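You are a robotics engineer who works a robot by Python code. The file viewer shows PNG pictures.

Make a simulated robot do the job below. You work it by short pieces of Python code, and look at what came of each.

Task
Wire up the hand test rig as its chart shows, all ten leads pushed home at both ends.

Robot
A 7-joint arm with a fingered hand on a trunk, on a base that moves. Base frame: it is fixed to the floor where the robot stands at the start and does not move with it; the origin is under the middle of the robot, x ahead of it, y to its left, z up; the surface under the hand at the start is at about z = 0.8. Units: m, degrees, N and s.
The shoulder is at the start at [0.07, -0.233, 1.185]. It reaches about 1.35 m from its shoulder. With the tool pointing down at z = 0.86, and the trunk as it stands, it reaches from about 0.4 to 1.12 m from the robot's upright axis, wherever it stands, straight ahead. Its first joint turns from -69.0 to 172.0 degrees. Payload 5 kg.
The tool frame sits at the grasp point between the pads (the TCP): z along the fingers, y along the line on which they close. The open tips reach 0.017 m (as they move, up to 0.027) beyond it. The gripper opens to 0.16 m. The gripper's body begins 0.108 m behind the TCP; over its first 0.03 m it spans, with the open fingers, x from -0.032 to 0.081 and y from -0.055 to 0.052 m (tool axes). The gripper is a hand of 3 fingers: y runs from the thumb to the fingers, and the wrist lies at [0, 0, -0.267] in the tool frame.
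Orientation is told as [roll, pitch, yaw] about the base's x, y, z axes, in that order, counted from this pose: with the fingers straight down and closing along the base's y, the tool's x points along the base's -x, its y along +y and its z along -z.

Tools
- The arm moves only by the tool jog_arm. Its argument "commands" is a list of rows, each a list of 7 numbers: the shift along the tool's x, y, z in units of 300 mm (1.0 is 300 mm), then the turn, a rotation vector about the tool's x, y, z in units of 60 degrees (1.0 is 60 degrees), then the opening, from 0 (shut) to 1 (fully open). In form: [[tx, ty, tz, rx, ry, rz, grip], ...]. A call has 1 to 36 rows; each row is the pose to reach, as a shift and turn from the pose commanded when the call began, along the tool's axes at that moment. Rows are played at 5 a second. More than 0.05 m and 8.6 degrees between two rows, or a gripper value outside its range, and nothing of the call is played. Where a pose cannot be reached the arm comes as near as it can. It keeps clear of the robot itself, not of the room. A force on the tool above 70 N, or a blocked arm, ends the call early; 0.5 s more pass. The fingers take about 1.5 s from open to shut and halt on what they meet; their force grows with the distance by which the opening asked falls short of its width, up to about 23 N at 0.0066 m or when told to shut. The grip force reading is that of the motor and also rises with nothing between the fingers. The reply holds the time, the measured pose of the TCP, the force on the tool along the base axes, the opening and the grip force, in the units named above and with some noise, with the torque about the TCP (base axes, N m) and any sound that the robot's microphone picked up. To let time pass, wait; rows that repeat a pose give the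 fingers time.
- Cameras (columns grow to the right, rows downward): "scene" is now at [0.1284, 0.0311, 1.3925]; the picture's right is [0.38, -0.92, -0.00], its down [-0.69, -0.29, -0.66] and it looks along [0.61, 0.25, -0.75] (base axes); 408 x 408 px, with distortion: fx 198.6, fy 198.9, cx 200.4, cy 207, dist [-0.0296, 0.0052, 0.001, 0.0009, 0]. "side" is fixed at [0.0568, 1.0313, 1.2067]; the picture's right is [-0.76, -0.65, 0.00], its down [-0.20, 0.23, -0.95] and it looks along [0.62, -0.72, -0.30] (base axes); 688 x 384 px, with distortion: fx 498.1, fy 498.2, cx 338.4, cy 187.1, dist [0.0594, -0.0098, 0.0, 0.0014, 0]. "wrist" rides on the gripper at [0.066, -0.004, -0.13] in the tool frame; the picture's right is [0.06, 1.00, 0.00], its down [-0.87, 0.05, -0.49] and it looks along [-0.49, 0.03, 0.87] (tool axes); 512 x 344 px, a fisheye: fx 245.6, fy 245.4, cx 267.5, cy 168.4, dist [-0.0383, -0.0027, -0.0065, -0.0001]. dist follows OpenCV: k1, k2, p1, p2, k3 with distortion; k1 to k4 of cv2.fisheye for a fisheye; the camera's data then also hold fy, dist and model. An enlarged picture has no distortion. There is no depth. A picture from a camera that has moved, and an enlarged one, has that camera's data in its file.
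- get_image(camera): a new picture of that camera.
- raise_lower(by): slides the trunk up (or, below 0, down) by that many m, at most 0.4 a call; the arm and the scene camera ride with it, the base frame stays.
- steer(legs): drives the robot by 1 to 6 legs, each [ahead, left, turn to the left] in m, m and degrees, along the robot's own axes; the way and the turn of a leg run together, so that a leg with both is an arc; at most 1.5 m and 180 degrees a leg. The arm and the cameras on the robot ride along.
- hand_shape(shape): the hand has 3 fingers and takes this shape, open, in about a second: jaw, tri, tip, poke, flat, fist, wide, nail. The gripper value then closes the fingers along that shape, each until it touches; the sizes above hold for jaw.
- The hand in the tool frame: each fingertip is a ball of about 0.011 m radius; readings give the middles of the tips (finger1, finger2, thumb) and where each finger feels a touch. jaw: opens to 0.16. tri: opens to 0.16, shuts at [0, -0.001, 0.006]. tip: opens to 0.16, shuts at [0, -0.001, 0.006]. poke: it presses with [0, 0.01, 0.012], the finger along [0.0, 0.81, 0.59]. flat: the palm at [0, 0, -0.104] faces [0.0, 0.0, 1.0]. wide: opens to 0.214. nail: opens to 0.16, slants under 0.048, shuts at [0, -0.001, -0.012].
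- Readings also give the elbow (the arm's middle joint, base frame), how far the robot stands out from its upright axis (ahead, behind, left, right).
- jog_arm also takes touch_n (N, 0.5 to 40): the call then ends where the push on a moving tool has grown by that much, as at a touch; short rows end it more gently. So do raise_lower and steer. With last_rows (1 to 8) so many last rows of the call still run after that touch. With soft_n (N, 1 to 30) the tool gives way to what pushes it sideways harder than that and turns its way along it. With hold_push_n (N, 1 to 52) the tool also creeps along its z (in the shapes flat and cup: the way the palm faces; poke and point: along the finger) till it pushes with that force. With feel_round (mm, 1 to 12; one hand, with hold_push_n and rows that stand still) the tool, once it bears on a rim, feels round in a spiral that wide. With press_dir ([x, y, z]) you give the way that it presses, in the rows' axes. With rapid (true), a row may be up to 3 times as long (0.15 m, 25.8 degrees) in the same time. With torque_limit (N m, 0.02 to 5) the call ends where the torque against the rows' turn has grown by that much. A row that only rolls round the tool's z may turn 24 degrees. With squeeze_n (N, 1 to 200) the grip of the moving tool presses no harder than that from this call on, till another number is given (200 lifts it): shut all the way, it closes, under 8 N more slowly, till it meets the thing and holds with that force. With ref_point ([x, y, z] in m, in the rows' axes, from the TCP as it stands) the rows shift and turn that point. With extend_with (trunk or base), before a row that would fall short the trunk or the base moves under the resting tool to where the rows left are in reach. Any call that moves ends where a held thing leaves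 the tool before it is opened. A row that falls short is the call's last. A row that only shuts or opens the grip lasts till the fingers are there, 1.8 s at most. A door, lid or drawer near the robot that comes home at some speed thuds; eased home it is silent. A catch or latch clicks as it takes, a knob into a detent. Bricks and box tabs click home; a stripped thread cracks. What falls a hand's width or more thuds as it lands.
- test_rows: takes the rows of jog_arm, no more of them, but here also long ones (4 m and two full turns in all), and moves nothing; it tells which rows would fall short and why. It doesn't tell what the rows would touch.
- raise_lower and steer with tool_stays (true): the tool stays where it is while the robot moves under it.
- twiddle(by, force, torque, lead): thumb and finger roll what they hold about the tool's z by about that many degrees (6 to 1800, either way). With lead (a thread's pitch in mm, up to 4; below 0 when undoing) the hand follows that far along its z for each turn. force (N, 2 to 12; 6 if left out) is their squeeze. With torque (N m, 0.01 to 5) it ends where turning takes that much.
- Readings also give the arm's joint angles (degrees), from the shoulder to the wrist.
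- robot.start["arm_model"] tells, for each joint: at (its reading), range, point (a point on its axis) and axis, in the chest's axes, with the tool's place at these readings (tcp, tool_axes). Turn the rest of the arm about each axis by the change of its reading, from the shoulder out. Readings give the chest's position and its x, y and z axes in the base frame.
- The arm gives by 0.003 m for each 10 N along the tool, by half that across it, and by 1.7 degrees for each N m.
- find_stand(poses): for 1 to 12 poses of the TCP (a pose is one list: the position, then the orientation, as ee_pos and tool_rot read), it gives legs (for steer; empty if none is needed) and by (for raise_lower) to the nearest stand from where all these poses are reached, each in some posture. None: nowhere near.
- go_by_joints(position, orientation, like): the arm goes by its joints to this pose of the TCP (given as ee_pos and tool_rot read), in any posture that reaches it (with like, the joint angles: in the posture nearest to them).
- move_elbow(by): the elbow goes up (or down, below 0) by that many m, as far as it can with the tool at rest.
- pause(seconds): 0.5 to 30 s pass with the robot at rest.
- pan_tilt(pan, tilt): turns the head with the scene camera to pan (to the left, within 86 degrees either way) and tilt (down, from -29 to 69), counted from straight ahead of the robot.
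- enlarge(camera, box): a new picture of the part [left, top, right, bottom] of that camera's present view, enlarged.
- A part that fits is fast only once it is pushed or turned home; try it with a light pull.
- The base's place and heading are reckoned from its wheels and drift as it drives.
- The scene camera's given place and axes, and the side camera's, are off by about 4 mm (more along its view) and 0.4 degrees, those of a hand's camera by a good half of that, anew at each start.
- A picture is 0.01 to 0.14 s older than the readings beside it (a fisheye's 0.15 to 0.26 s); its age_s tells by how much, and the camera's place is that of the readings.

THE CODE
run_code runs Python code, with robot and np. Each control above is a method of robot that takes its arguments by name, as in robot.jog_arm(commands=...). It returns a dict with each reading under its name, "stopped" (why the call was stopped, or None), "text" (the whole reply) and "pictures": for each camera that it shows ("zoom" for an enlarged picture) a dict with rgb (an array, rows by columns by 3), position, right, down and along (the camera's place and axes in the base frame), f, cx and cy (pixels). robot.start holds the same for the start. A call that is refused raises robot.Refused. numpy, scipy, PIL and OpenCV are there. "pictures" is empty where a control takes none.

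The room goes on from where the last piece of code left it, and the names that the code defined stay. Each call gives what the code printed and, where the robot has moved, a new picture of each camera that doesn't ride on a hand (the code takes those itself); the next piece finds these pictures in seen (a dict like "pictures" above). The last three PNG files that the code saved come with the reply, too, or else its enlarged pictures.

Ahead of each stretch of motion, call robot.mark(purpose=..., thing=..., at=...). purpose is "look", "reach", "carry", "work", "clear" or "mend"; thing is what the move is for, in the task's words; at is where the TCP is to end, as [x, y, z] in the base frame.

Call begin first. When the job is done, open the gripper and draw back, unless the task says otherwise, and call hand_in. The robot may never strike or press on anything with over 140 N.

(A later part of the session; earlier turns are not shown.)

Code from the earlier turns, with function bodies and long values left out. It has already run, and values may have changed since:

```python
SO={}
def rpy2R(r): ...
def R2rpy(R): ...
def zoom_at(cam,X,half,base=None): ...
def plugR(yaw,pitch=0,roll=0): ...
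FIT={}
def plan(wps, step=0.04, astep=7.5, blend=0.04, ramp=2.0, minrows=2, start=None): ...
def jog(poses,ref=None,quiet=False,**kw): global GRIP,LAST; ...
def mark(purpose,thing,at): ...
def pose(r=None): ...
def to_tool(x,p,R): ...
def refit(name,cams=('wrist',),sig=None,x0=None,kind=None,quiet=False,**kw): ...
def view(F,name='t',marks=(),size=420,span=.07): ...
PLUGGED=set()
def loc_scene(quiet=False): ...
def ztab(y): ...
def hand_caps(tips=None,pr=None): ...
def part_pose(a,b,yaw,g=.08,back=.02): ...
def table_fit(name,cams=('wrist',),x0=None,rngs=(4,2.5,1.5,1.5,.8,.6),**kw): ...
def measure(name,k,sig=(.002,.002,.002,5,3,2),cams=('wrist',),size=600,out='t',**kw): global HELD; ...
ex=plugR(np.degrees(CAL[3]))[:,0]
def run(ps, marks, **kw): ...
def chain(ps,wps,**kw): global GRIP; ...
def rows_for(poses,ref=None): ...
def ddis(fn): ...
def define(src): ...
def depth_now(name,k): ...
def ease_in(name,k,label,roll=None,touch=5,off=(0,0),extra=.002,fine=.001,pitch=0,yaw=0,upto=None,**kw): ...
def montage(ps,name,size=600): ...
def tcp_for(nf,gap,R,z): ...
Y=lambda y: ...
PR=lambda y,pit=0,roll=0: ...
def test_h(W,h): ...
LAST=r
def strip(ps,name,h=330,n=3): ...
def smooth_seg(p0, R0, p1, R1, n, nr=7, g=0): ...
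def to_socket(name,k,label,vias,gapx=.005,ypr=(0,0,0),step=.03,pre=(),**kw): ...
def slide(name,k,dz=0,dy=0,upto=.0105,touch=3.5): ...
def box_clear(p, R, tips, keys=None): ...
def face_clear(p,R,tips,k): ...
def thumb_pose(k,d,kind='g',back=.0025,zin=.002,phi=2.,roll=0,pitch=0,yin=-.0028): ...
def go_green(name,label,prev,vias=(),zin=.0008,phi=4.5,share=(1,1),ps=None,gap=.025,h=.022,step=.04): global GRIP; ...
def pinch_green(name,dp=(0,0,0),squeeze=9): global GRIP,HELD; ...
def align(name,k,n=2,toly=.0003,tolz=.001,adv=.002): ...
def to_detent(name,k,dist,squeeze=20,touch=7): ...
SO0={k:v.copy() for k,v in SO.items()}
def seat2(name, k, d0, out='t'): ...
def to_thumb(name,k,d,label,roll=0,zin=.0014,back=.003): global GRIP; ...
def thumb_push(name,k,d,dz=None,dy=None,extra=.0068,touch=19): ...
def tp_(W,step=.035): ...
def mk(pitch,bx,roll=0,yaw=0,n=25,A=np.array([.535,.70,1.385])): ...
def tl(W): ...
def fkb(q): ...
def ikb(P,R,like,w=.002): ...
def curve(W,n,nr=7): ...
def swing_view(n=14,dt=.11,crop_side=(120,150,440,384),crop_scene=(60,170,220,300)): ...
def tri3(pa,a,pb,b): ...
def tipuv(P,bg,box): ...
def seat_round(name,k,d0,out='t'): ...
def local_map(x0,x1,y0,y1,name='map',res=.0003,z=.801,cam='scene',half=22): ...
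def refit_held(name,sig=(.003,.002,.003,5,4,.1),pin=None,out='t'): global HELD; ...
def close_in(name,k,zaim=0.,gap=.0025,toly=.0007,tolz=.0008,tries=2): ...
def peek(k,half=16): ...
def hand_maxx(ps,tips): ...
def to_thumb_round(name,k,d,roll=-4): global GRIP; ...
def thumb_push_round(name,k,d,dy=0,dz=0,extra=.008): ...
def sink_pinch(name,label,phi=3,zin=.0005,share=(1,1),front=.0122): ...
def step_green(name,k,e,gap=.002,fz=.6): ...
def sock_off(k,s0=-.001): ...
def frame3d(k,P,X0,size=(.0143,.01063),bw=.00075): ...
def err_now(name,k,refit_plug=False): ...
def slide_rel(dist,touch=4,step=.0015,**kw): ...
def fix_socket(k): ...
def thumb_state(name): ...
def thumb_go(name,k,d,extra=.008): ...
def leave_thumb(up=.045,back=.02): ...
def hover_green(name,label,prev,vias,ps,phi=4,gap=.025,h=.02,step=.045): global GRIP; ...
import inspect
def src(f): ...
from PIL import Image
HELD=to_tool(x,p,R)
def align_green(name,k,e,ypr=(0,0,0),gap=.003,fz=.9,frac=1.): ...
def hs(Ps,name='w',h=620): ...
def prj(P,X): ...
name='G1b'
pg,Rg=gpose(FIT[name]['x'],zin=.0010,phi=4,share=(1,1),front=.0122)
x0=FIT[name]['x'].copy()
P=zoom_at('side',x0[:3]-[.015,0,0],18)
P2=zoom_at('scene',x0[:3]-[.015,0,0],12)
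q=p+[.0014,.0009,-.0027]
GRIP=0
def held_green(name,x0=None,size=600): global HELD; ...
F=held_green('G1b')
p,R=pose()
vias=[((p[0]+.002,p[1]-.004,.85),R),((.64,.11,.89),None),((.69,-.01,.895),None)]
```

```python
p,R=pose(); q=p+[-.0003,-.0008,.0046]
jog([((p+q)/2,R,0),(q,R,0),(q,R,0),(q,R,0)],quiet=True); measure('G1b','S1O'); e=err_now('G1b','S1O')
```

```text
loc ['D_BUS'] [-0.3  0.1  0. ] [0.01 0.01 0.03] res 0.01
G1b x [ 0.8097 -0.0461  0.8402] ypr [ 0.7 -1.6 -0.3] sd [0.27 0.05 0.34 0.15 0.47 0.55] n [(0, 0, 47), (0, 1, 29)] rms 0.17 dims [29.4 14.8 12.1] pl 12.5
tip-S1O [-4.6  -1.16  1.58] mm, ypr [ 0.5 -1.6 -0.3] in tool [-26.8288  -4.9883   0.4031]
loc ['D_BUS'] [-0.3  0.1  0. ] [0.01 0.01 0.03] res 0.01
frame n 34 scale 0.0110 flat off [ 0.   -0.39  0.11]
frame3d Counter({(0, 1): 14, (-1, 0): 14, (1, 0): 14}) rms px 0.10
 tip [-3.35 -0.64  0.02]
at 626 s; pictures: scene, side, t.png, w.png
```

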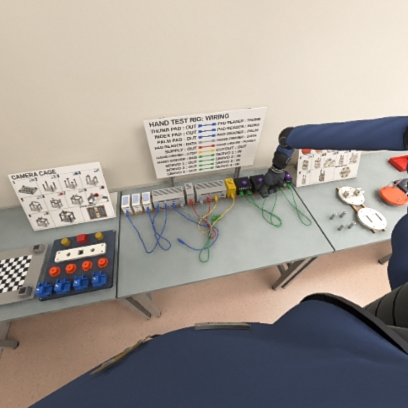

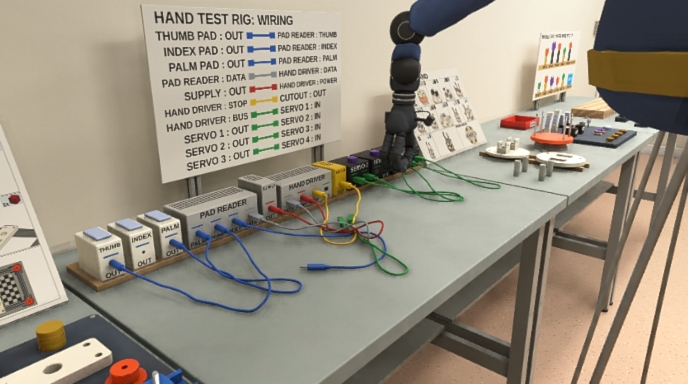

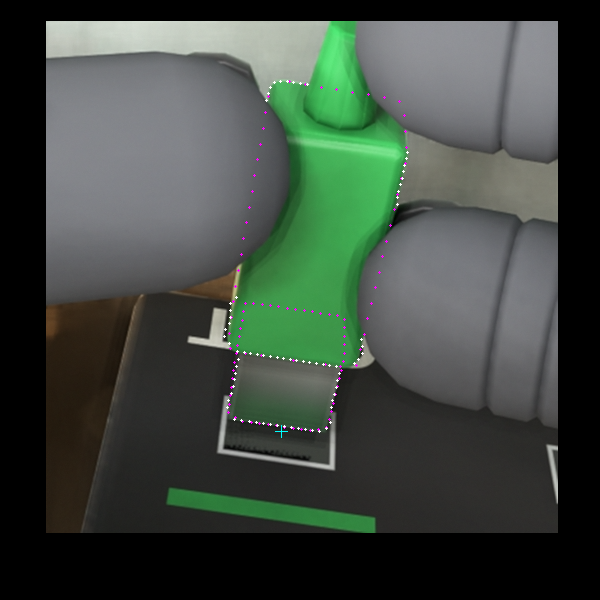

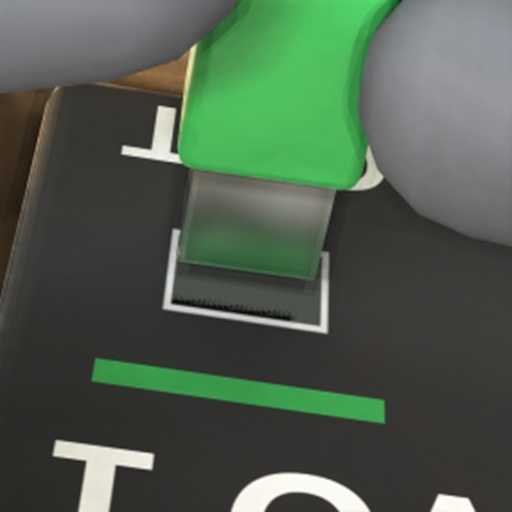

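```python
p,R=pose(); q=p+[.0012,.00035,-.0002]
jog([((p+q)/2,R,0),(q,R,0),(q,R,0)],quiet=True); measure('G1b','S1O'); e=err_now('G1b','S1O')
if abs(e[1])<.0004 and abs(e[2])<.0012:
    mark('work','green lead 2, second plug',SO['S1O']+[-.03,0,0])
    p,R=pose(); n=7
    r=jog([(p+ex*.0105*(i+1)/n+[0,-.0002,-.0002],R,0) for i in range(n)],touch_n=4.5,squeeze_n=15)
    fix_socket('S1O')
    for d0 in (.003,.007): d=seat2('G1b','S1O',d0)
```

```text
loc ['D_BUS'] [-0.4  0.1 -0.2] [-0.01  0.02  0.04] res 0.01
G1b x [ 0.8113 -0.0454  0.8396] ypr [ 0.8 -1.7  0.2] sd [0.27 0.05 0.34 0.15 0.47 0.53] n [(0, 0, 45), (0, 1, 29)] rms 0.25 dims [29.4 14.8 12.1] pl 12.5
tip-S1O [-3.02 -0.38  0.87] mm, ypr [ 0.6 -1.7  0.2] in tool [-26.7828  -4.9669   0.3299]
loc ['D_BUS'] [-0.4  0.1 -0.2] [-0.01  0.02  0.04] res 0.01
frame n 34 scale 0.0068 flat off [-0.    0.08  0.23]
frame3d Counter({(0, 1): 14, (-1, 0): 14, (1, 0): 14}) rms px 0.15
 tip [-2.27 -0.38 -0.23]
  ee_pos: [0.7907, -0.0434, 0.8411] | tool_rot: [0.0, -1.0, 7.5] | ft_force: [0.4, -1.1, -0.7] | torque: [-0.03, -0.01, -0.04] | finger_gap: 0.0038 | grasp_force: 14.7 | fingertips: [[0.0151, 0.0116, -0.0111], [-0.0146, 0.0135, -0.0114], [-0.0004, -0.0155, -0.0131]] | touch: [[0.0105, 0.0044, -0.0017], [-0.0113, 0.0064, -0.0025], [-0.0041, -0.0083, -0.004]] | joint angles: [84.2, 53.2, -115.9, 79.8, -58.4, 1.0, 20.6] | joints allow a turn about the tool's z of: [160.0, -200.0] | stopped in row 7: the force on the tool changed by as much as was asked; the commanded pose now lies on the row's line, as far along as the tool got
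loc ['D_BUS'] [ 0.  -0.1 -0.2] [-0.02  0.   -0.01] res 0.01
frame n 30 scale 0.0131 flat off [ 0.   -0.37  0.18]
frame3d Counter({(0, 1): 14, (-1, 0): 14, (1, 0): 10}) rms px 0.21
off [-1.4412 -0.5364  1.9766]
depth 4.9 in tool [-25.883   -4.4569   0.631 ] ypr [ 1.8025 -3.1058 -0.2334] rms 0.23 [(0, 0, 21)]
depth 4.9 in tool [-25.8999  -4.4913   0.7359] ypr [ 1.8656 -3.1254 -0.1227] rms 0.35 [(0, 0, 23)]
at 629 s; pictures: scene, side, w.png, t.png
```

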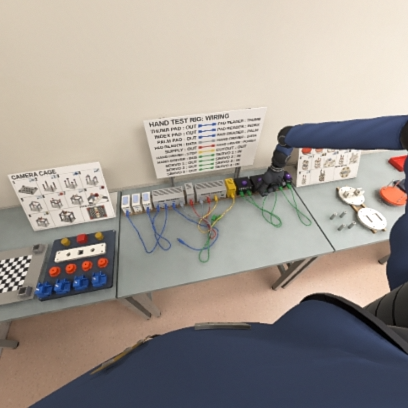

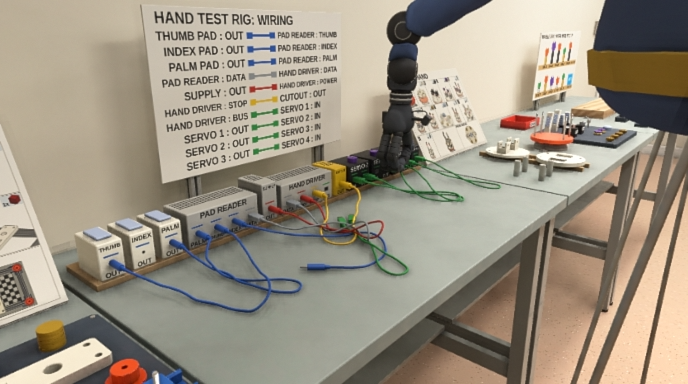

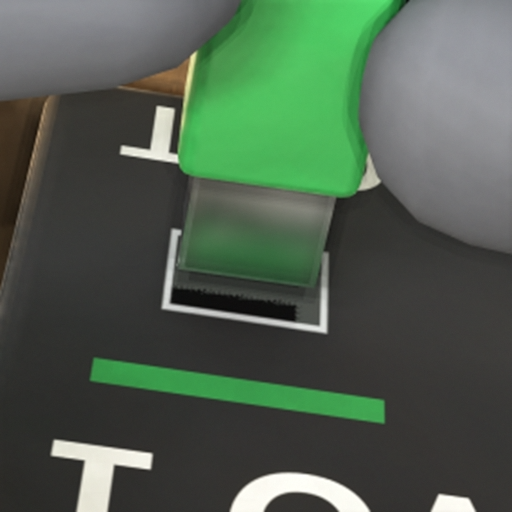

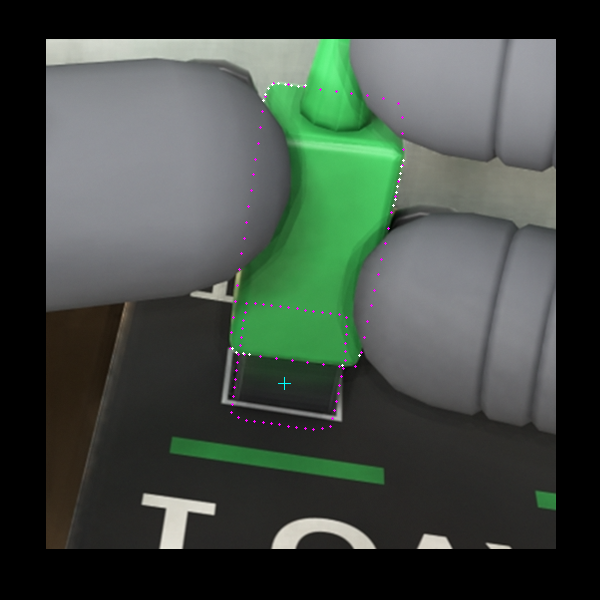

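```python
r=to_detent('G1b','S1O',.007,squeeze=20,touch=8)
fix_socket('S1O')
for d0 in (.006,.008): d=seat2('G1b','S1O',d0)
```

```text
ee_pos: [0.7937, -0.0432, 0.8412] | tool_rot: [0.0, -0.9, 7.4] | ft_force: [-7.8, -1.4, 1.6] | torque: [0.05, -0.07, -0.04] | finger_gap: 0.0028 | grasp_force: 20.1 | fingertips: [[0.0159, 0.0108, -0.0112], [-0.0146, 0.0135, -0.0114], [-0.0001, -0.0155, -0.0115]] | touch: [[0.0087, 0.0043, -0.0014], [-0.0125, 0.0059, -0.0031], [-0.0054, -0.0081, -0.0025]] | joint angles: [84.1, 52.7, -115.8, 78.9, -58.5, 1.3, 20.4] | joints allow a turn about the tool's z of: [160.0, -200.0]
loc ['D_BUS'] [-0.  0.  0.] [0. 0. 0.] res 0.0
frame n 29 scale 0.0125 flat off [ 0.   -0.39  0.08]
frame3d Counter({(0, 1): 14, (-1, 0): 11, (1, 0): 10}) rms px 0.15
off [-1.2015 -0.5352  1.6209]
depth 6.9 in tool [-25.8868  -4.1068   0.5332] ypr [ 2.8255 -2.1944  0.0113] rms 0.15 [(0, 0, 32)]
depth 6.9 in tool [-25.8966  -4.4297   0.6201] ypr [ 2.172  -2.4195 -0.4787] rms 0.24 [(0, 0, 29)]
at 630 s; pictures: scene, side, t.png
```

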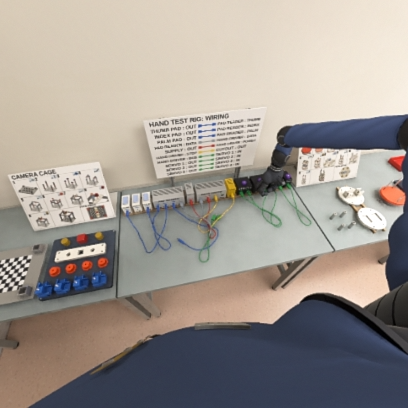

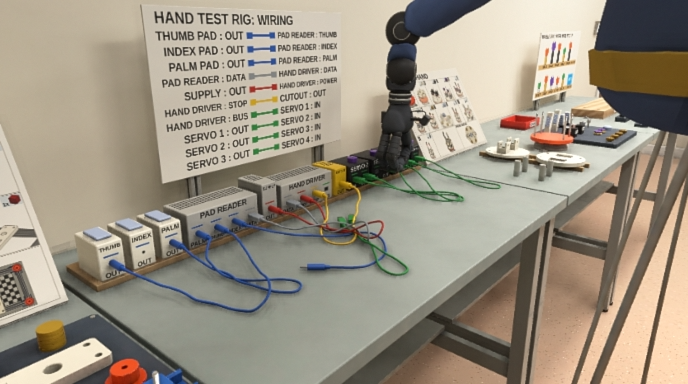

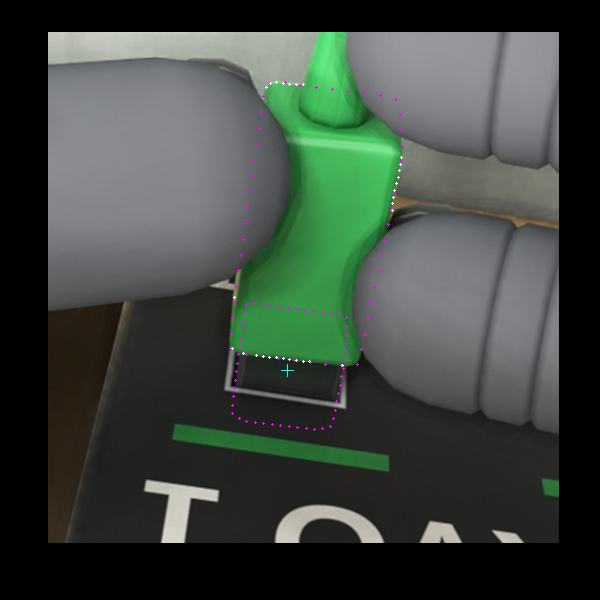

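```python
p,R=pose(); ps=[(p+ex*t+[0,-.0003,0],R,0) for t in (.0045,.0065,.008,.0095,.011,.011)]
r=jog(ps,touch_n=12,squeeze_n=23)
P=zoom_at('wrist',SO['S1O']-ex*.012,32); hs([P],'w',600)
for d0 in (.008,.0115): d=seat2('G1b','S1O',d0)
```

```text
ee_pos: [0.8031, -0.0454, 0.841] | tool_rot: [0.0, -0.9, 7.5] | ft_force: [-6.9, -0.2, 2.5] | torque: [0.06, -0.05, 0.05] | finger_gap: 0.0 | grasp_force: 23.3 | fingertips: [[0.0152, 0.0001, -0.0155], [-0.0155, 0.0142, -0.0093], [-0.0004, -0.0125, -0.0128]] | touch: [-, [-0.0107, 0.0096, -0.0005], [-0.0064, -0.0065, -0.0023]] | joint angles: [84.0, 52.0, -115.6, 77.4, -58.7, 2.1, 19.7] | joints allow a turn about the tool's z of: [160.0, -200.0]
depth 8.0 in tool [-16.3603  -3.373    1.5404] ypr [0.2727 0.     0.    ] rms 9 []
depth 11.5 in tool [-19.831   -3.8223   1.5887] ypr [0.2727 0.     0.    ] rms 9 []
at 631 s; pictures: scene, side, w.png, t.png
```

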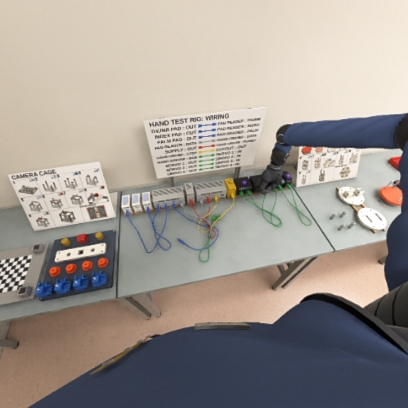

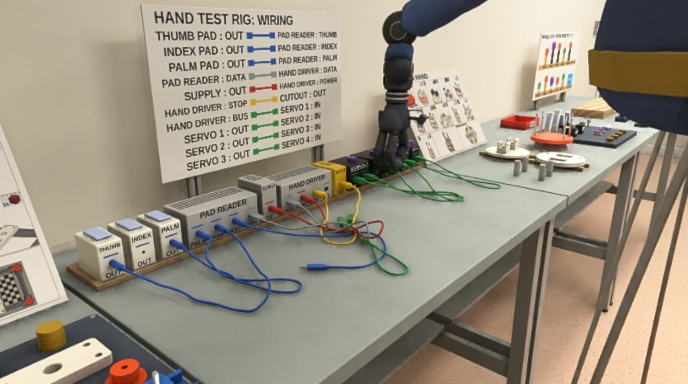

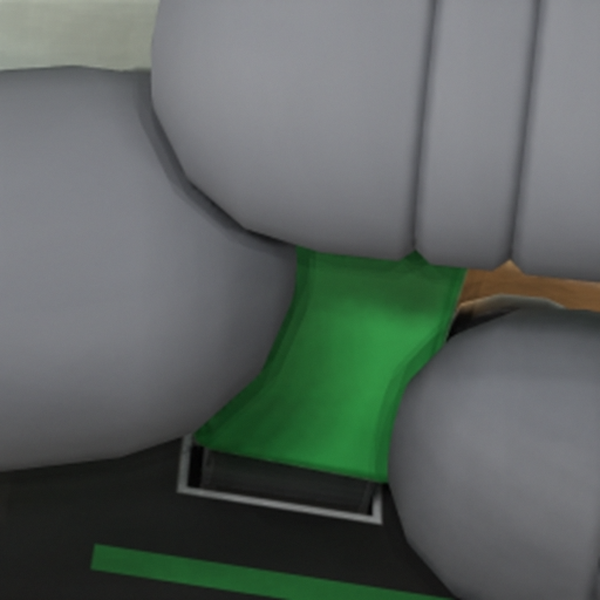

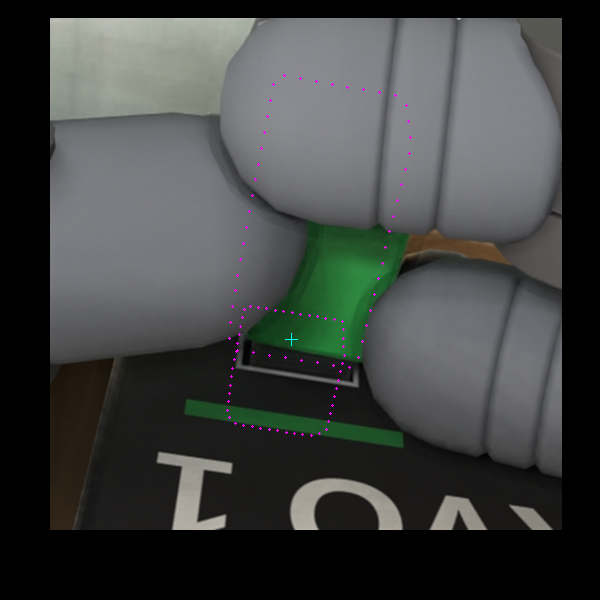

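```python
d=.008
to_thumb('G1b','S1O',d,'green lead 2, second plug',back=.0035,zin=.0006)
fix_socket('S1O'); d=seat2('G1b','S1O',d); print(np.array(thumb_state('G1b'))*1e3)
```

```text
{'S3I': 10.3} {'S3I': 6.6}
  ee_pos: [0.7815, -0.0383, 0.8402] | tool_rot: [-0.3, 0.0, 0.4] | ft_force: [0.3, -0.5, -0.2] | torque: [-0.01, 0.02, 0.03] | finger_gap: 0.012 | grasp_force: 0.0 | fingertips: [[0.0152, 0.016, -0.0117], [-0.0148, 0.017, -0.0123], [-0.0005, -0.0177, -0.0132]] | joint angles: [83.2, 53.5, -114.0, 80.7, -60.4, -0.1, 27.9] | joints allow a turn about the tool's z of: [150.0, -210.0]
loc ['D_BUS'] [-0.7 -0.2 -0.9] [-0.08  0.06  0.05] res 0.04
frame n 20 scale -0.0230 flat off [-0.    0.25  0.79]
frame3d Counter({(0, 1): 14, (-1, 0): 6, (1, 0): 2}) rms px 0.12
off [-1.0745  0.0477  1.9022]
depth 9.7 in tool [-40.4786  -4.837    0.9791] ypr [-2.4273 -1.3554 -1.3543] rms 0.3 [(0, 0, 51)]
[4.624  3.8144 6.3655]
at 633 s; pictures: scene, side, t.png
```

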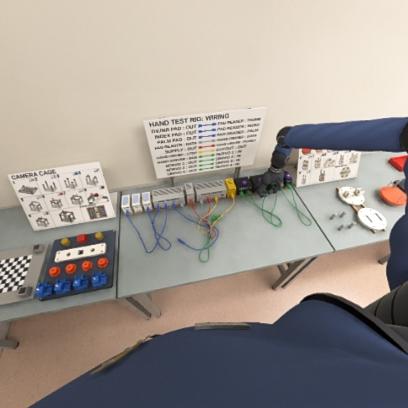

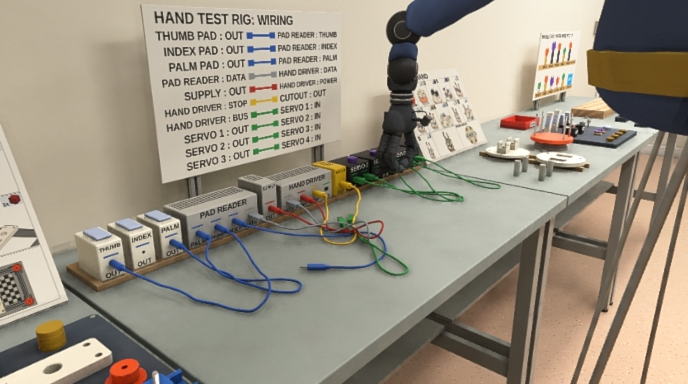

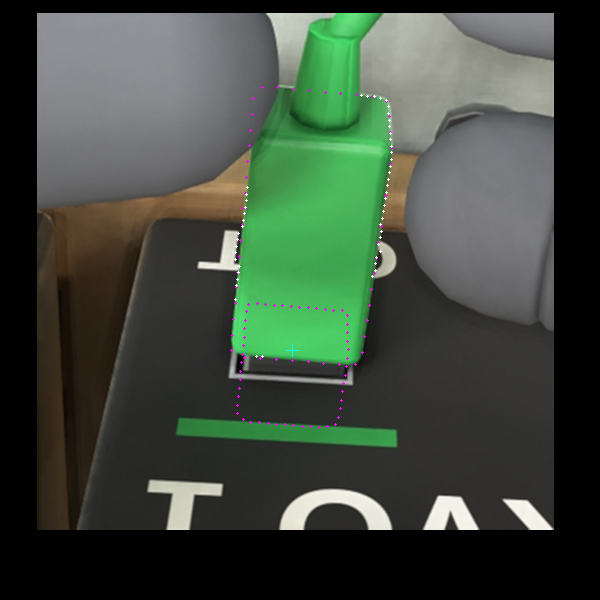

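```python
mark('work','green lead 2, second plug',SO['S1O']+[-.036,.007,0])
ok=thumb_go('G1b','S1O',d,extra=.009); print(ok, LAST['stopped'], LAST['ft_force'])
P=zoom_at('wrist',SO['S1O']-ex*.012,32); hs([P],'w',600)
```

```text
gap 4.6 overlap 3.8 side 6.4
loc ['D_BUS'] [0.2 0.1 0.3] [ 0.03 -0.02 -0.01] res 0.01
frame n 19 scale -0.0120 flat off [ 0.01 -1.3   0.28]
frame3d Counter({(0, 1): 14, (-1, 0): 6, (1, 0): 2}) rms px 0.18
off [-1.7998 -1.4196  2.237 ]
depth 9.9 in tool [-40.8709  -8.9757   0.2931] ypr [-2.3097 -1.3014 -1.7183] rms 0.3 [(0, 0, 53)]
gap 5.0 overlap 3.3 side 2.3
gap 5.0 overlap 3.3 side 2.3 -> dz -0.0 dy -0.7 tot 16.6
  ee_pos: [0.7901, -0.0385, 0.8409] | tool_rot: [-0.3, 0.2, 0.1] | ft_force: [-14.9, -1.0, 2.9] | torque: [-0.02, -0.04, -0.19] | finger_gap: 0.0123 | grasp_force: 0.1 | fingertips: [[0.0152, 0.016, -0.0117], [-0.0148, 0.017, -0.0123], [0.0001, -0.0177, -0.0133]] | touch: [-, -, [-0.0066, -0.0107, -0.002]] | joint angles: [82.9, 52.2, -113.6, 78.6, -61.0, 0.8, 27.7] | joints allow a turn about the tool's z of: [150.0, -210.0] | heard: snap
loc ['D_BUS'] [ 0.6 -0.4 -0.3] [-0.04 -0.02 -0.06] res 0.02
True None [-14.9, -1.0, 2.9]
at 635 s; pictures: scene, side, t.png, w.png
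```

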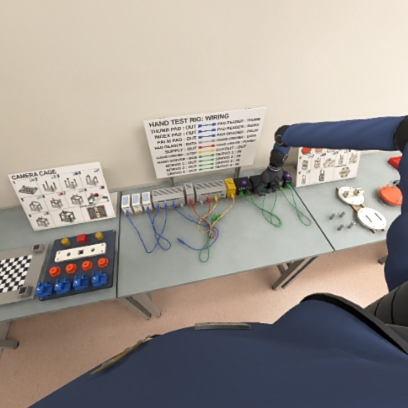

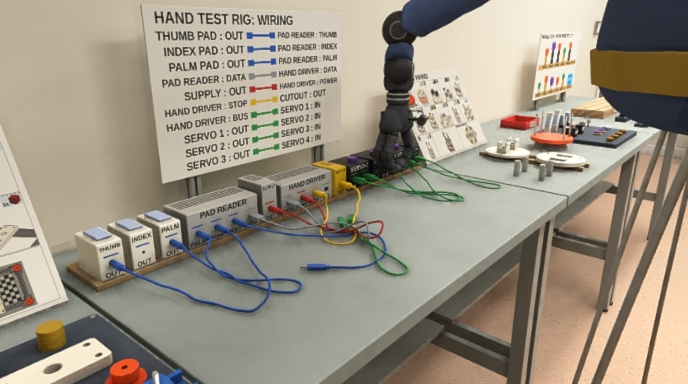

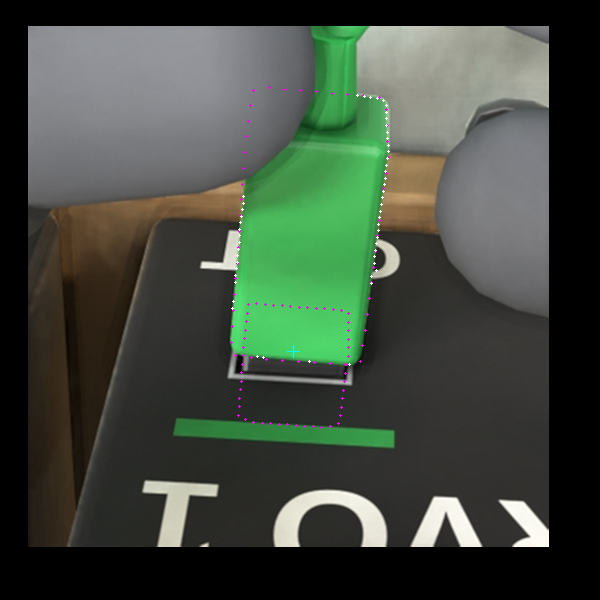

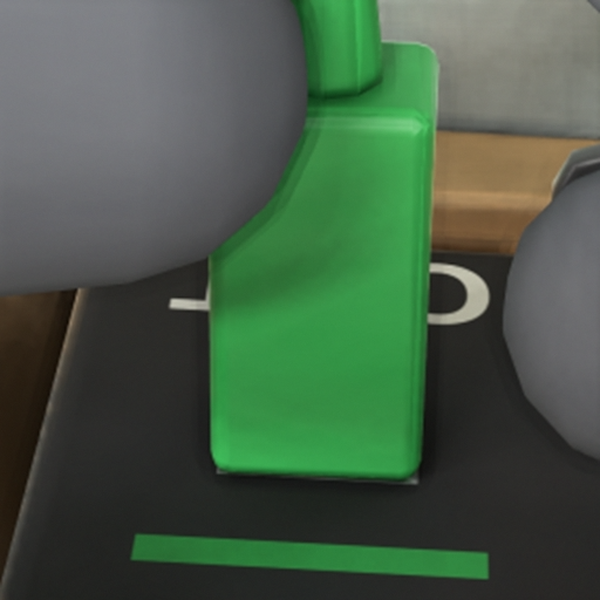

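```python
SO['S1O']=SO0['S1O'].copy(); print(len(PLUGGED))
local_map(.56,.85,.08,.44,'m',.00025,half=12)
P=zoom_at('side',[.70,.27,.81],42); hs([P],'w',760)
P2=zoom_at('wrist',[.70,.27,.81],40); hs([P2],'t',700)
```

```text
17
at 635 s; pictures: m.png, w.png, t.png
```

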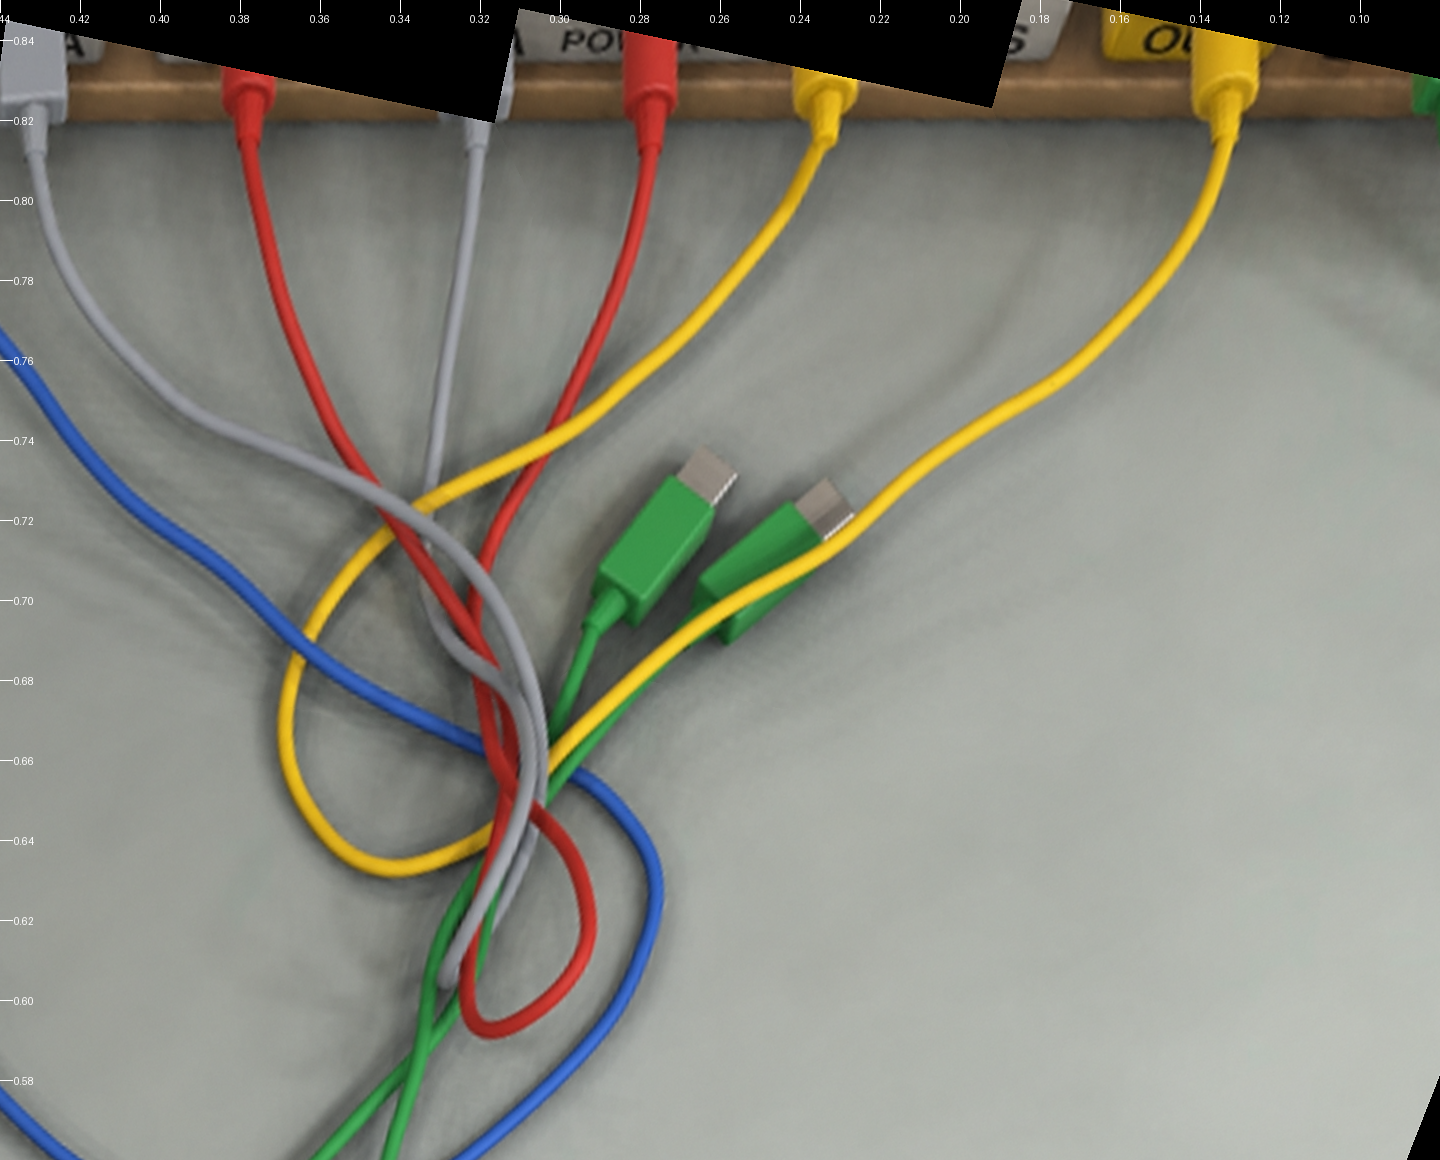

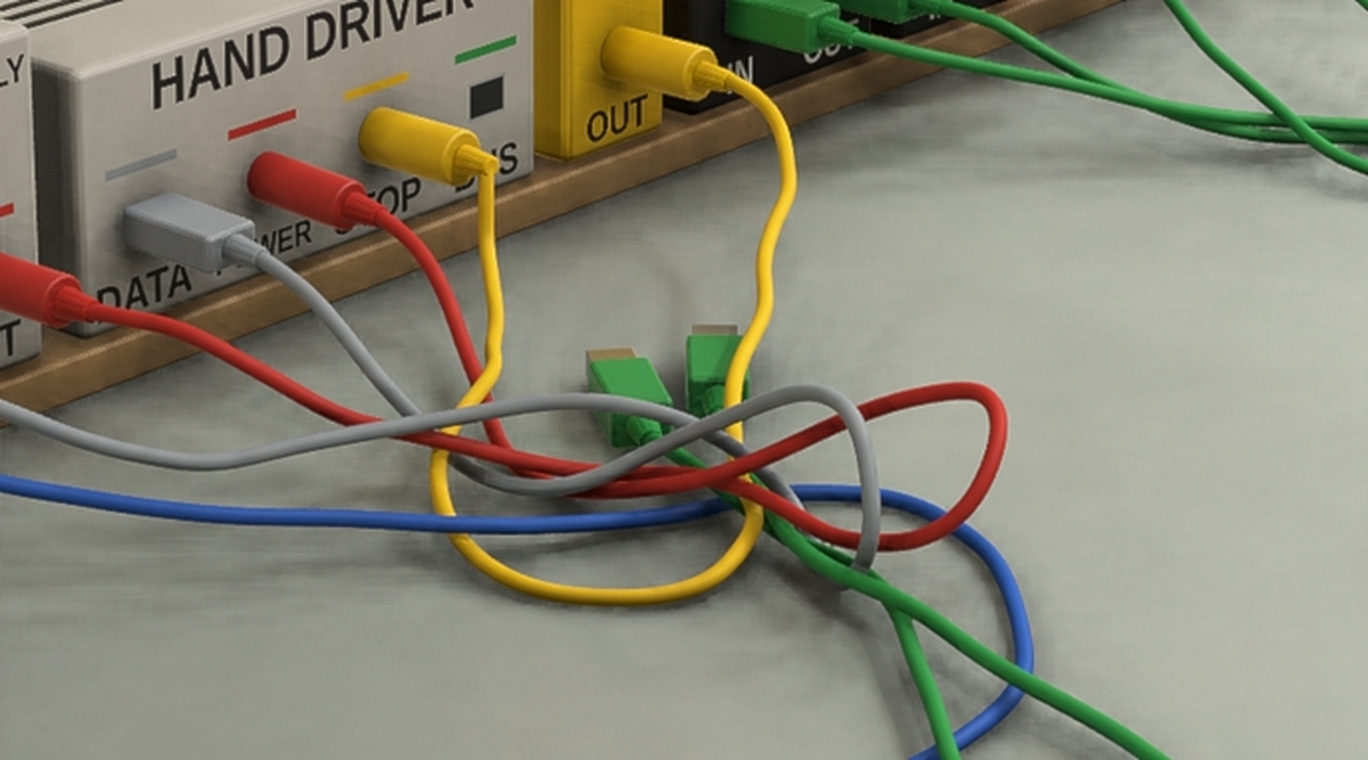

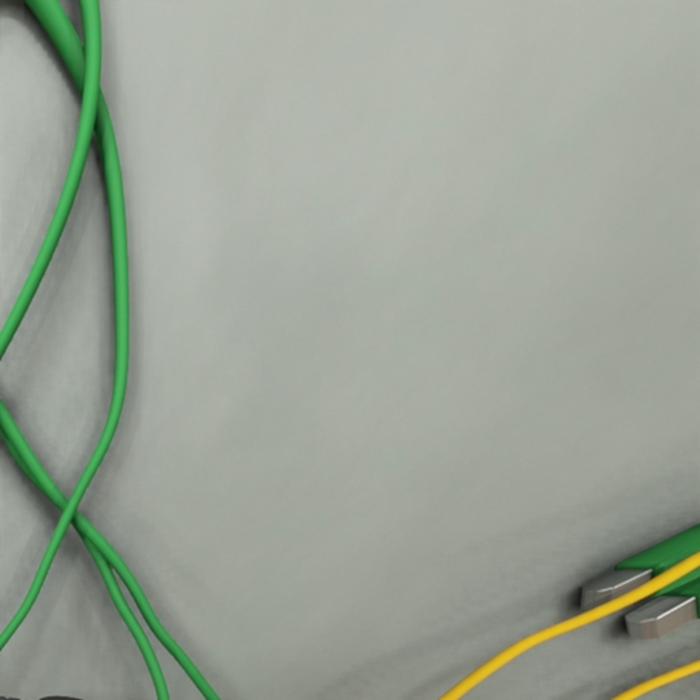

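```python
import cv2
from scipy import ndimage as ndi
for nm,x0 in (('G3a',[.718,.271,.8051,-35,0,0]),('G3b',[.711,.243,.8051,-48,0,0])):
    FIT.setdefault(nm,{})
    try:
        F=table_fit(nm,cams=('scene',),x0=np.array(x0,float)); view(F,'t' if nm=='G3a' else 'w',size=450)
    except Exception as ex_: print(nm,ex_)
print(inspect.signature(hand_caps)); 
for g in (.02,.025): print([(np.round(a*1e3),np.round(b*1e3),r) for a,b,r in hand_caps(nail_tips(g),(np.zeros(3),np.eye(3)))])
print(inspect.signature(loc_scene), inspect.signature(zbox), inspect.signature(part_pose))
```

```text
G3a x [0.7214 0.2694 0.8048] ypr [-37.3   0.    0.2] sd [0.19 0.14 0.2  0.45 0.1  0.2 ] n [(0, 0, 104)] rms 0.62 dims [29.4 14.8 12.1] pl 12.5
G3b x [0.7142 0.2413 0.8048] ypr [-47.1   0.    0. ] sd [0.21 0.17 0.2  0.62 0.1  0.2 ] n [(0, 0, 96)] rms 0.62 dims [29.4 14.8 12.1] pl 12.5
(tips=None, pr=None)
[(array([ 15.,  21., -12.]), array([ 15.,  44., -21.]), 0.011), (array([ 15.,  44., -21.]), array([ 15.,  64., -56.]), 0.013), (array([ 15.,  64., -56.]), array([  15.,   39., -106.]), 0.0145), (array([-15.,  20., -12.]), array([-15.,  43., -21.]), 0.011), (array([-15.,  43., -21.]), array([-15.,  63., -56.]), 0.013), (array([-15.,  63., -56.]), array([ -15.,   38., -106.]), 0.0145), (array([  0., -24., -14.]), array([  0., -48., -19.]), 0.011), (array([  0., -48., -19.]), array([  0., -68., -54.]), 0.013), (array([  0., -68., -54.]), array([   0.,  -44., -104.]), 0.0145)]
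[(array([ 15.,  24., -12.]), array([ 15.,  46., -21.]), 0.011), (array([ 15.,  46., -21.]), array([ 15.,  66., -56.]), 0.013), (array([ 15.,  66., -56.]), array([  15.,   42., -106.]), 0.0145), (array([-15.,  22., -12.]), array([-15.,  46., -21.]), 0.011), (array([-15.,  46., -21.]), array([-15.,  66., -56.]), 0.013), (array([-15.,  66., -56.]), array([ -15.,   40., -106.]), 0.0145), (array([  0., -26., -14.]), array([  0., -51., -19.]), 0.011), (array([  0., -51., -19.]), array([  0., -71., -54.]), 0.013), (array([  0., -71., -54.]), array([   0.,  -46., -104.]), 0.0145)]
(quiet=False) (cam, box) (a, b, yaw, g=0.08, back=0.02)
at 635 s; pictures: t.png, w.png
```

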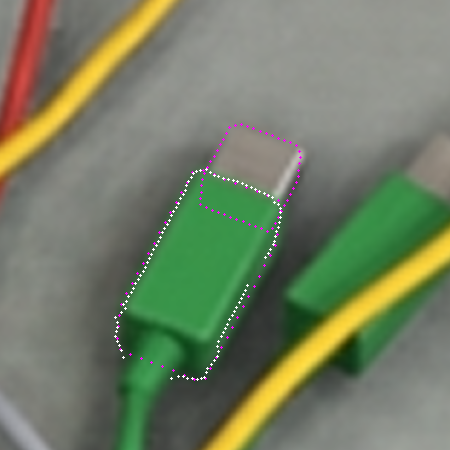

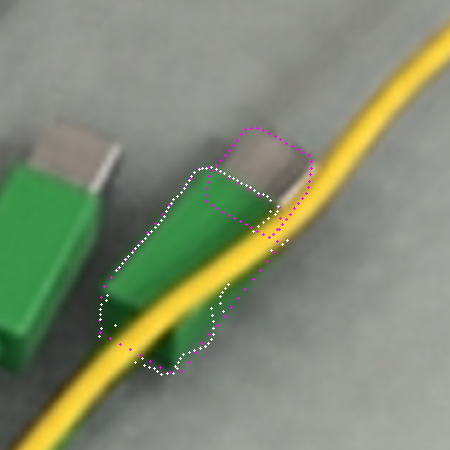

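```python
def prjN(P,X):
    d=np.asarray(X,float)-np.array(P['position']); z=d@np.array(P['along'])
    return np.stack([P['cx']+P['f']*(d@np.array(P['right']))/z,P['cy']+P['f']*(d@np.array(P['down']))/z],-1)
def cmask(rgb,c):
    h=cv2.cvtColor(rgb,cv2.COLOR_RGB2HSV).astype(int); H,S,V=h[...,0],h[...,1],h[...,2]
    return {'y':(H>17)&(H<34)&(S>150)&(V>110),'r':((H<8)|(H>170))&(S>120),'g':(H>50)&(H<80)&(S>110),'b':(H>100)&(H<125)&(S>110)}[c]
Psd=zoom_at('side',[.71,.25,.815],48); Psc=zoom_at('scene',[.71,.24,.81],24)
print({k:np.round(Psc[k],3) for k in('position','along')}, Psd['rgb'].shape,Psc['rgb'].shape)
# offsets of the two views, from the plugs' fitted places
a=FIT['G3a']['x']; b=FIT['G3b']['x']
from PIL import ImageDraw
def draw_box(P,x,dr,s):
    Rp=plugR(*x[3:]); C=np.array([[u,v,w] for u in(0,-.0294) for v in(-.0074,.0074) for w in(-.00605,.00605)])@Rp.T+x[:3]
    U=prjN(P,C)*s
    for i,j in((0,1),(0,2),(1,3),(2,3),(4,5),(4,6),(5,7),(6,7),(0,4),(1,5),(2,6),(3,7)): dr.line([tuple(U[i]),tuple(U[j])],fill=(255,0,255))
m=cmask(Psc['rgb'],'y'); dt=ndi.distance_transform_edt(m); sk=(dt>=ndi.maximum_filter(dt,3)-.01)&(dt>1.5)
v,u=np.nonzero(sk); ms=cmask(Psd['rgb'],'y'); ds=ndi.distance_transform_edt(~ms)-ndi.distance_transform_edt(ms)
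o=np.array(Psc['position']); D=np.array(Psc['along'])+((u-Psc['cx'])/Psc['f'])[:,None]*np.array(Psc['right'])+((v-Psc['cy'])/Psc['f'])[:,None]*np.array(Psc['down'])
hs_=np.arange(.801,.845,.0005); out=[]
for d_ in D:
    X=o+d_*((hs_-o[2])/d_[2])[:,None]; U=prjN(Psd,X); s=ndi.map_coordinates(ds,[U[:,1],U[:,0]],order=1,cval=99); i=s.argmin(); out.append(np.r_[X[i],s[i]])
out=np.array(out); out=out[np.argsort(out[:,1])]
cut=out[(out[:,0]<.655+(.31-out[:,1])*1.0+.02)&(out[:,1]<.305)]
for y0 in np.arange(.15,.305,.01):
    q=cut[abs(cut[:,1]-y0)<.005]
    if len(q): print(np.round(np.median(q,0),4))
im=Image.fromarray(Psd['rgb']).resize((Psd['rgb'].shape[1]*2,Psd['rgb'].shape[0]*2)); dr=ImageDraw.Draw(im)
for x in(a,b): draw_box(Psd,x,dr,2)
im.save('w.png')
```

```text
{'position': array([0.13 , 0.461, 1.68 ]), 'along': array([ 0.6  , -0.116, -0.792])} (382, 688, 3) (408, 408, 3)
[ 0.7781  0.1495  0.838  -3.3071]
[ 0.7612  0.1613  0.8347 -3.8709]
[ 0.7481  0.1706  0.83   -3.2301]
[ 0.7421  0.1803  0.8255 -3.08  ]
[ 0.7379  0.1901  0.8177 -3.1156]
[ 0.7305  0.1999  0.82   -3.0968]
[ 0.7233  0.2108  0.8205 -3.0185]
[ 0.7165  0.2198  0.82   -3.    ]
[ 0.7089  0.2299  0.818  -3.176 ]
[ 0.7083  0.2396  0.802  -4.    ]
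[ 0.6999  0.25    0.8075 -3.9894]
[ 0.6916  0.26    0.8125 -4.    ]
[ 0.6849  0.2696  0.813  -4.    ]
[ 0.6745  0.2813  0.816  -1.7783]
[ 0.6683  0.2893  0.812  -2.0901]
[0.6578 0.2993 0.8152 2.8501]
at 635 s; pictures: w.png
```

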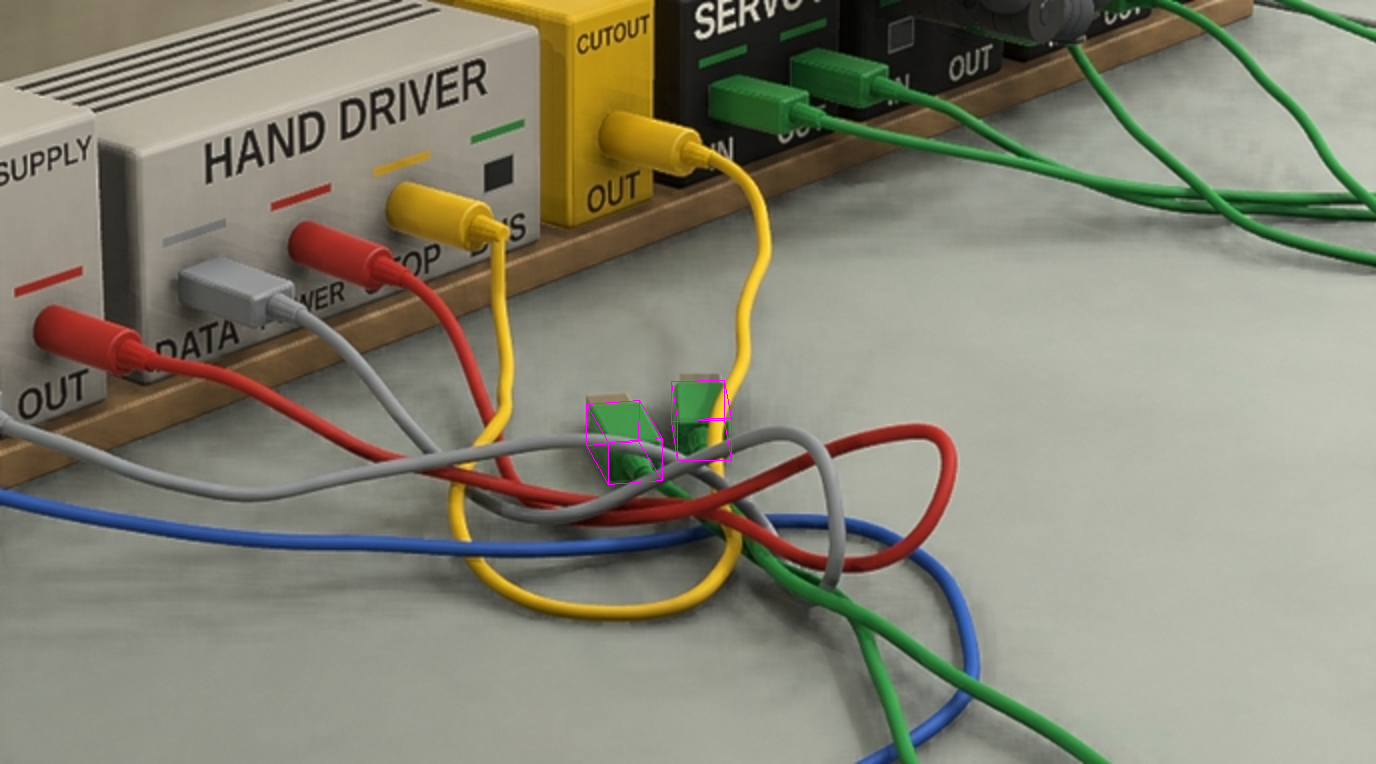

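```python
def f1pose(xy,yaw,gap=.06,z=None,which=1,pitch=0.):
    R=plugR(yaw,pitch,0)@Y(0) if False else rpy2R([0,pitch,yaw]); t=np.array([.015 if which==1 else -.015,gap/2+.011,.006])
    return np.r_[xy,z]-R@t,R
g=.06/.16; zb=ztab(.2)+.0150
pa,Ra=f1pose([.746,.211],-50,z=zb); pb,Rb=f1pose([.700,.203],-46,z=zb); pc,Rc=f1pose([.654,.196],-42,z=zb)
print(pa,pc,R2rpy(Ra),R2rpy(Y(-50)))
ps,p1,R1=leave_thumb(); n0=len(ps)
ps=chain(ps,[(p1,R1,GRIP),(np.array([.735,.07,.90]),Y(-25),.25),(pa+[0,0,.06],Ra,g),(pa+[0,0,.02],Ra,g),(pa,Ra,g)],step=.04,blend=.03,astep=8.3)
print(len(ps),robot.test_rows(commands=rows_for(ps))['text'].split('fingertips')[0])
r=run(ps,{0:('clear','green lead 2, second plug',p1),n0+1:('reach','yellow lead, lying over green lead 4',pa)}); GRIP=g
P=zoom_at('side',[.72,.2,.82],50); P2=zoom_at('wrist',[.735,.2,.815],70); hs([P],'w',600); hs([P2],'t',600)
```

```text
[0.7242 0.1732 0.8197] [0.6377 0.1555 0.8197] [  0.   0. -50.] [  0.   0. -50.]
14 every row is in reach

at [0.7262, 0.1759, 0.8215] [0.5, 0.0, -49.8] [1.3, -1.2, -0.3] [77.4, 46.3, -107.3, 95.9, -63.8, -11.7, 98.2] [[0.0155, 0.04, -0.0032], [-0.0153, 0.0403, -0.004], [0.0008, -0.0423, -0.0038]]
at 639 s; pictures: scene, side, w.png, t.png
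```

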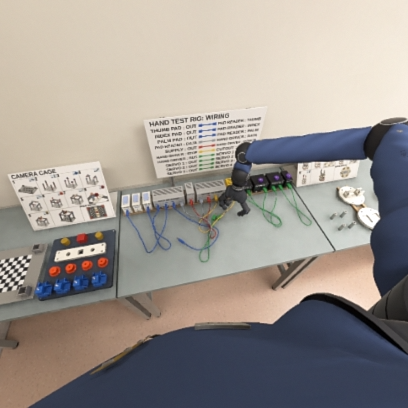

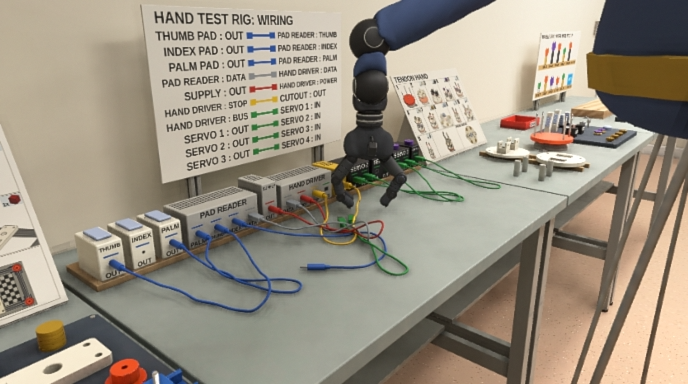

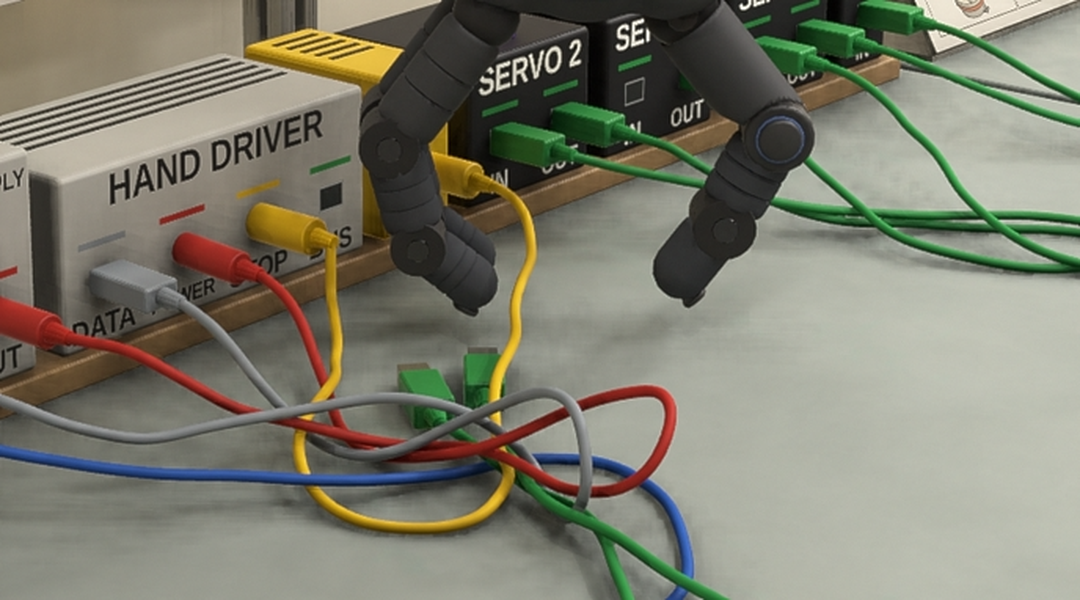

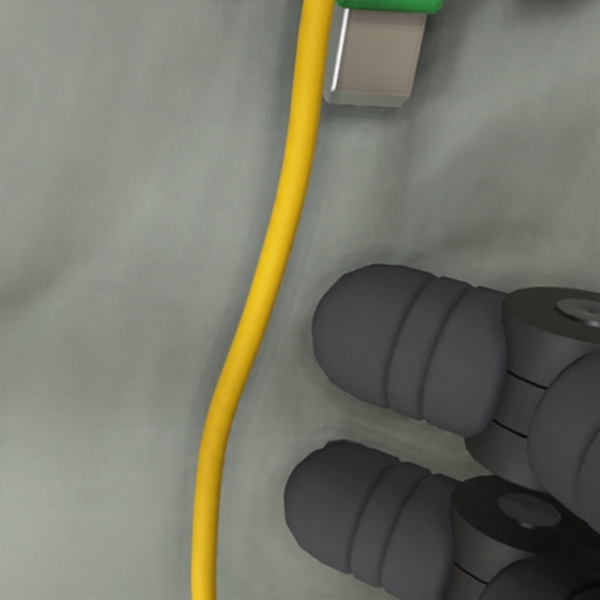

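```python
T1=np.array([.0155,.040,-.0035])
def fpose(xy,yaw,z,t=T1,pitch=0.,roll=0.):
    R=rpy2R([0,0,yaw])
    if pitch or roll: R=plugR(yaw,pitch,roll)@rpy2R([0,0,0])
    return np.r_[xy,z]-R@t,R
zb=ztab(.2)+.0155
p,R=pose(); print(p+R@T1)
pa,Ra=fpose([.745,.211],-50,zb+.001); pb,Rb=fpose([.700,.203],-46,zb); pc,Rc=fpose([.654,.196],-42,zb)
mark('work','yellow lead, lying over green lead 4',pc)
ps=plan([(pa,Ra,GRIP),(pb,Rb,GRIP),(pc,Rc,GRIP)],step=.012,blend=.004)
r=jog(ps,touch_n=5)
P=zoom_at('side',[.70,.24,.81],50); hs([P],'w',600); local_map(.56,.85,.08,.44,'m',.0004,half=16)
```

```text
[0.7458 0.2123 0.8254]
  ee_pos: [0.64, 0.1563, 0.8114] | tool_rot: [-0.2, 0.1, -42.5] | ft_force: [1.7, 0.0, 0.2] | torque: [0.01, 0.06, -0.09] | finger_gap: 0.0603 | grasp_force: 0.0 | fingertips: [[0.0149, 0.0404, -0.0038], [-0.0153, 0.0403, -0.004], [0.0008, -0.0423, -0.0038]] | joint angles: [75.5, 51.8, -108.9, 105.1, -63.0, -16.5, 93.6] | joints allow a turn about the tool's z of: [80.0, -270.0]
at 644 s; pictures: scene, side, w.png, m.png
```

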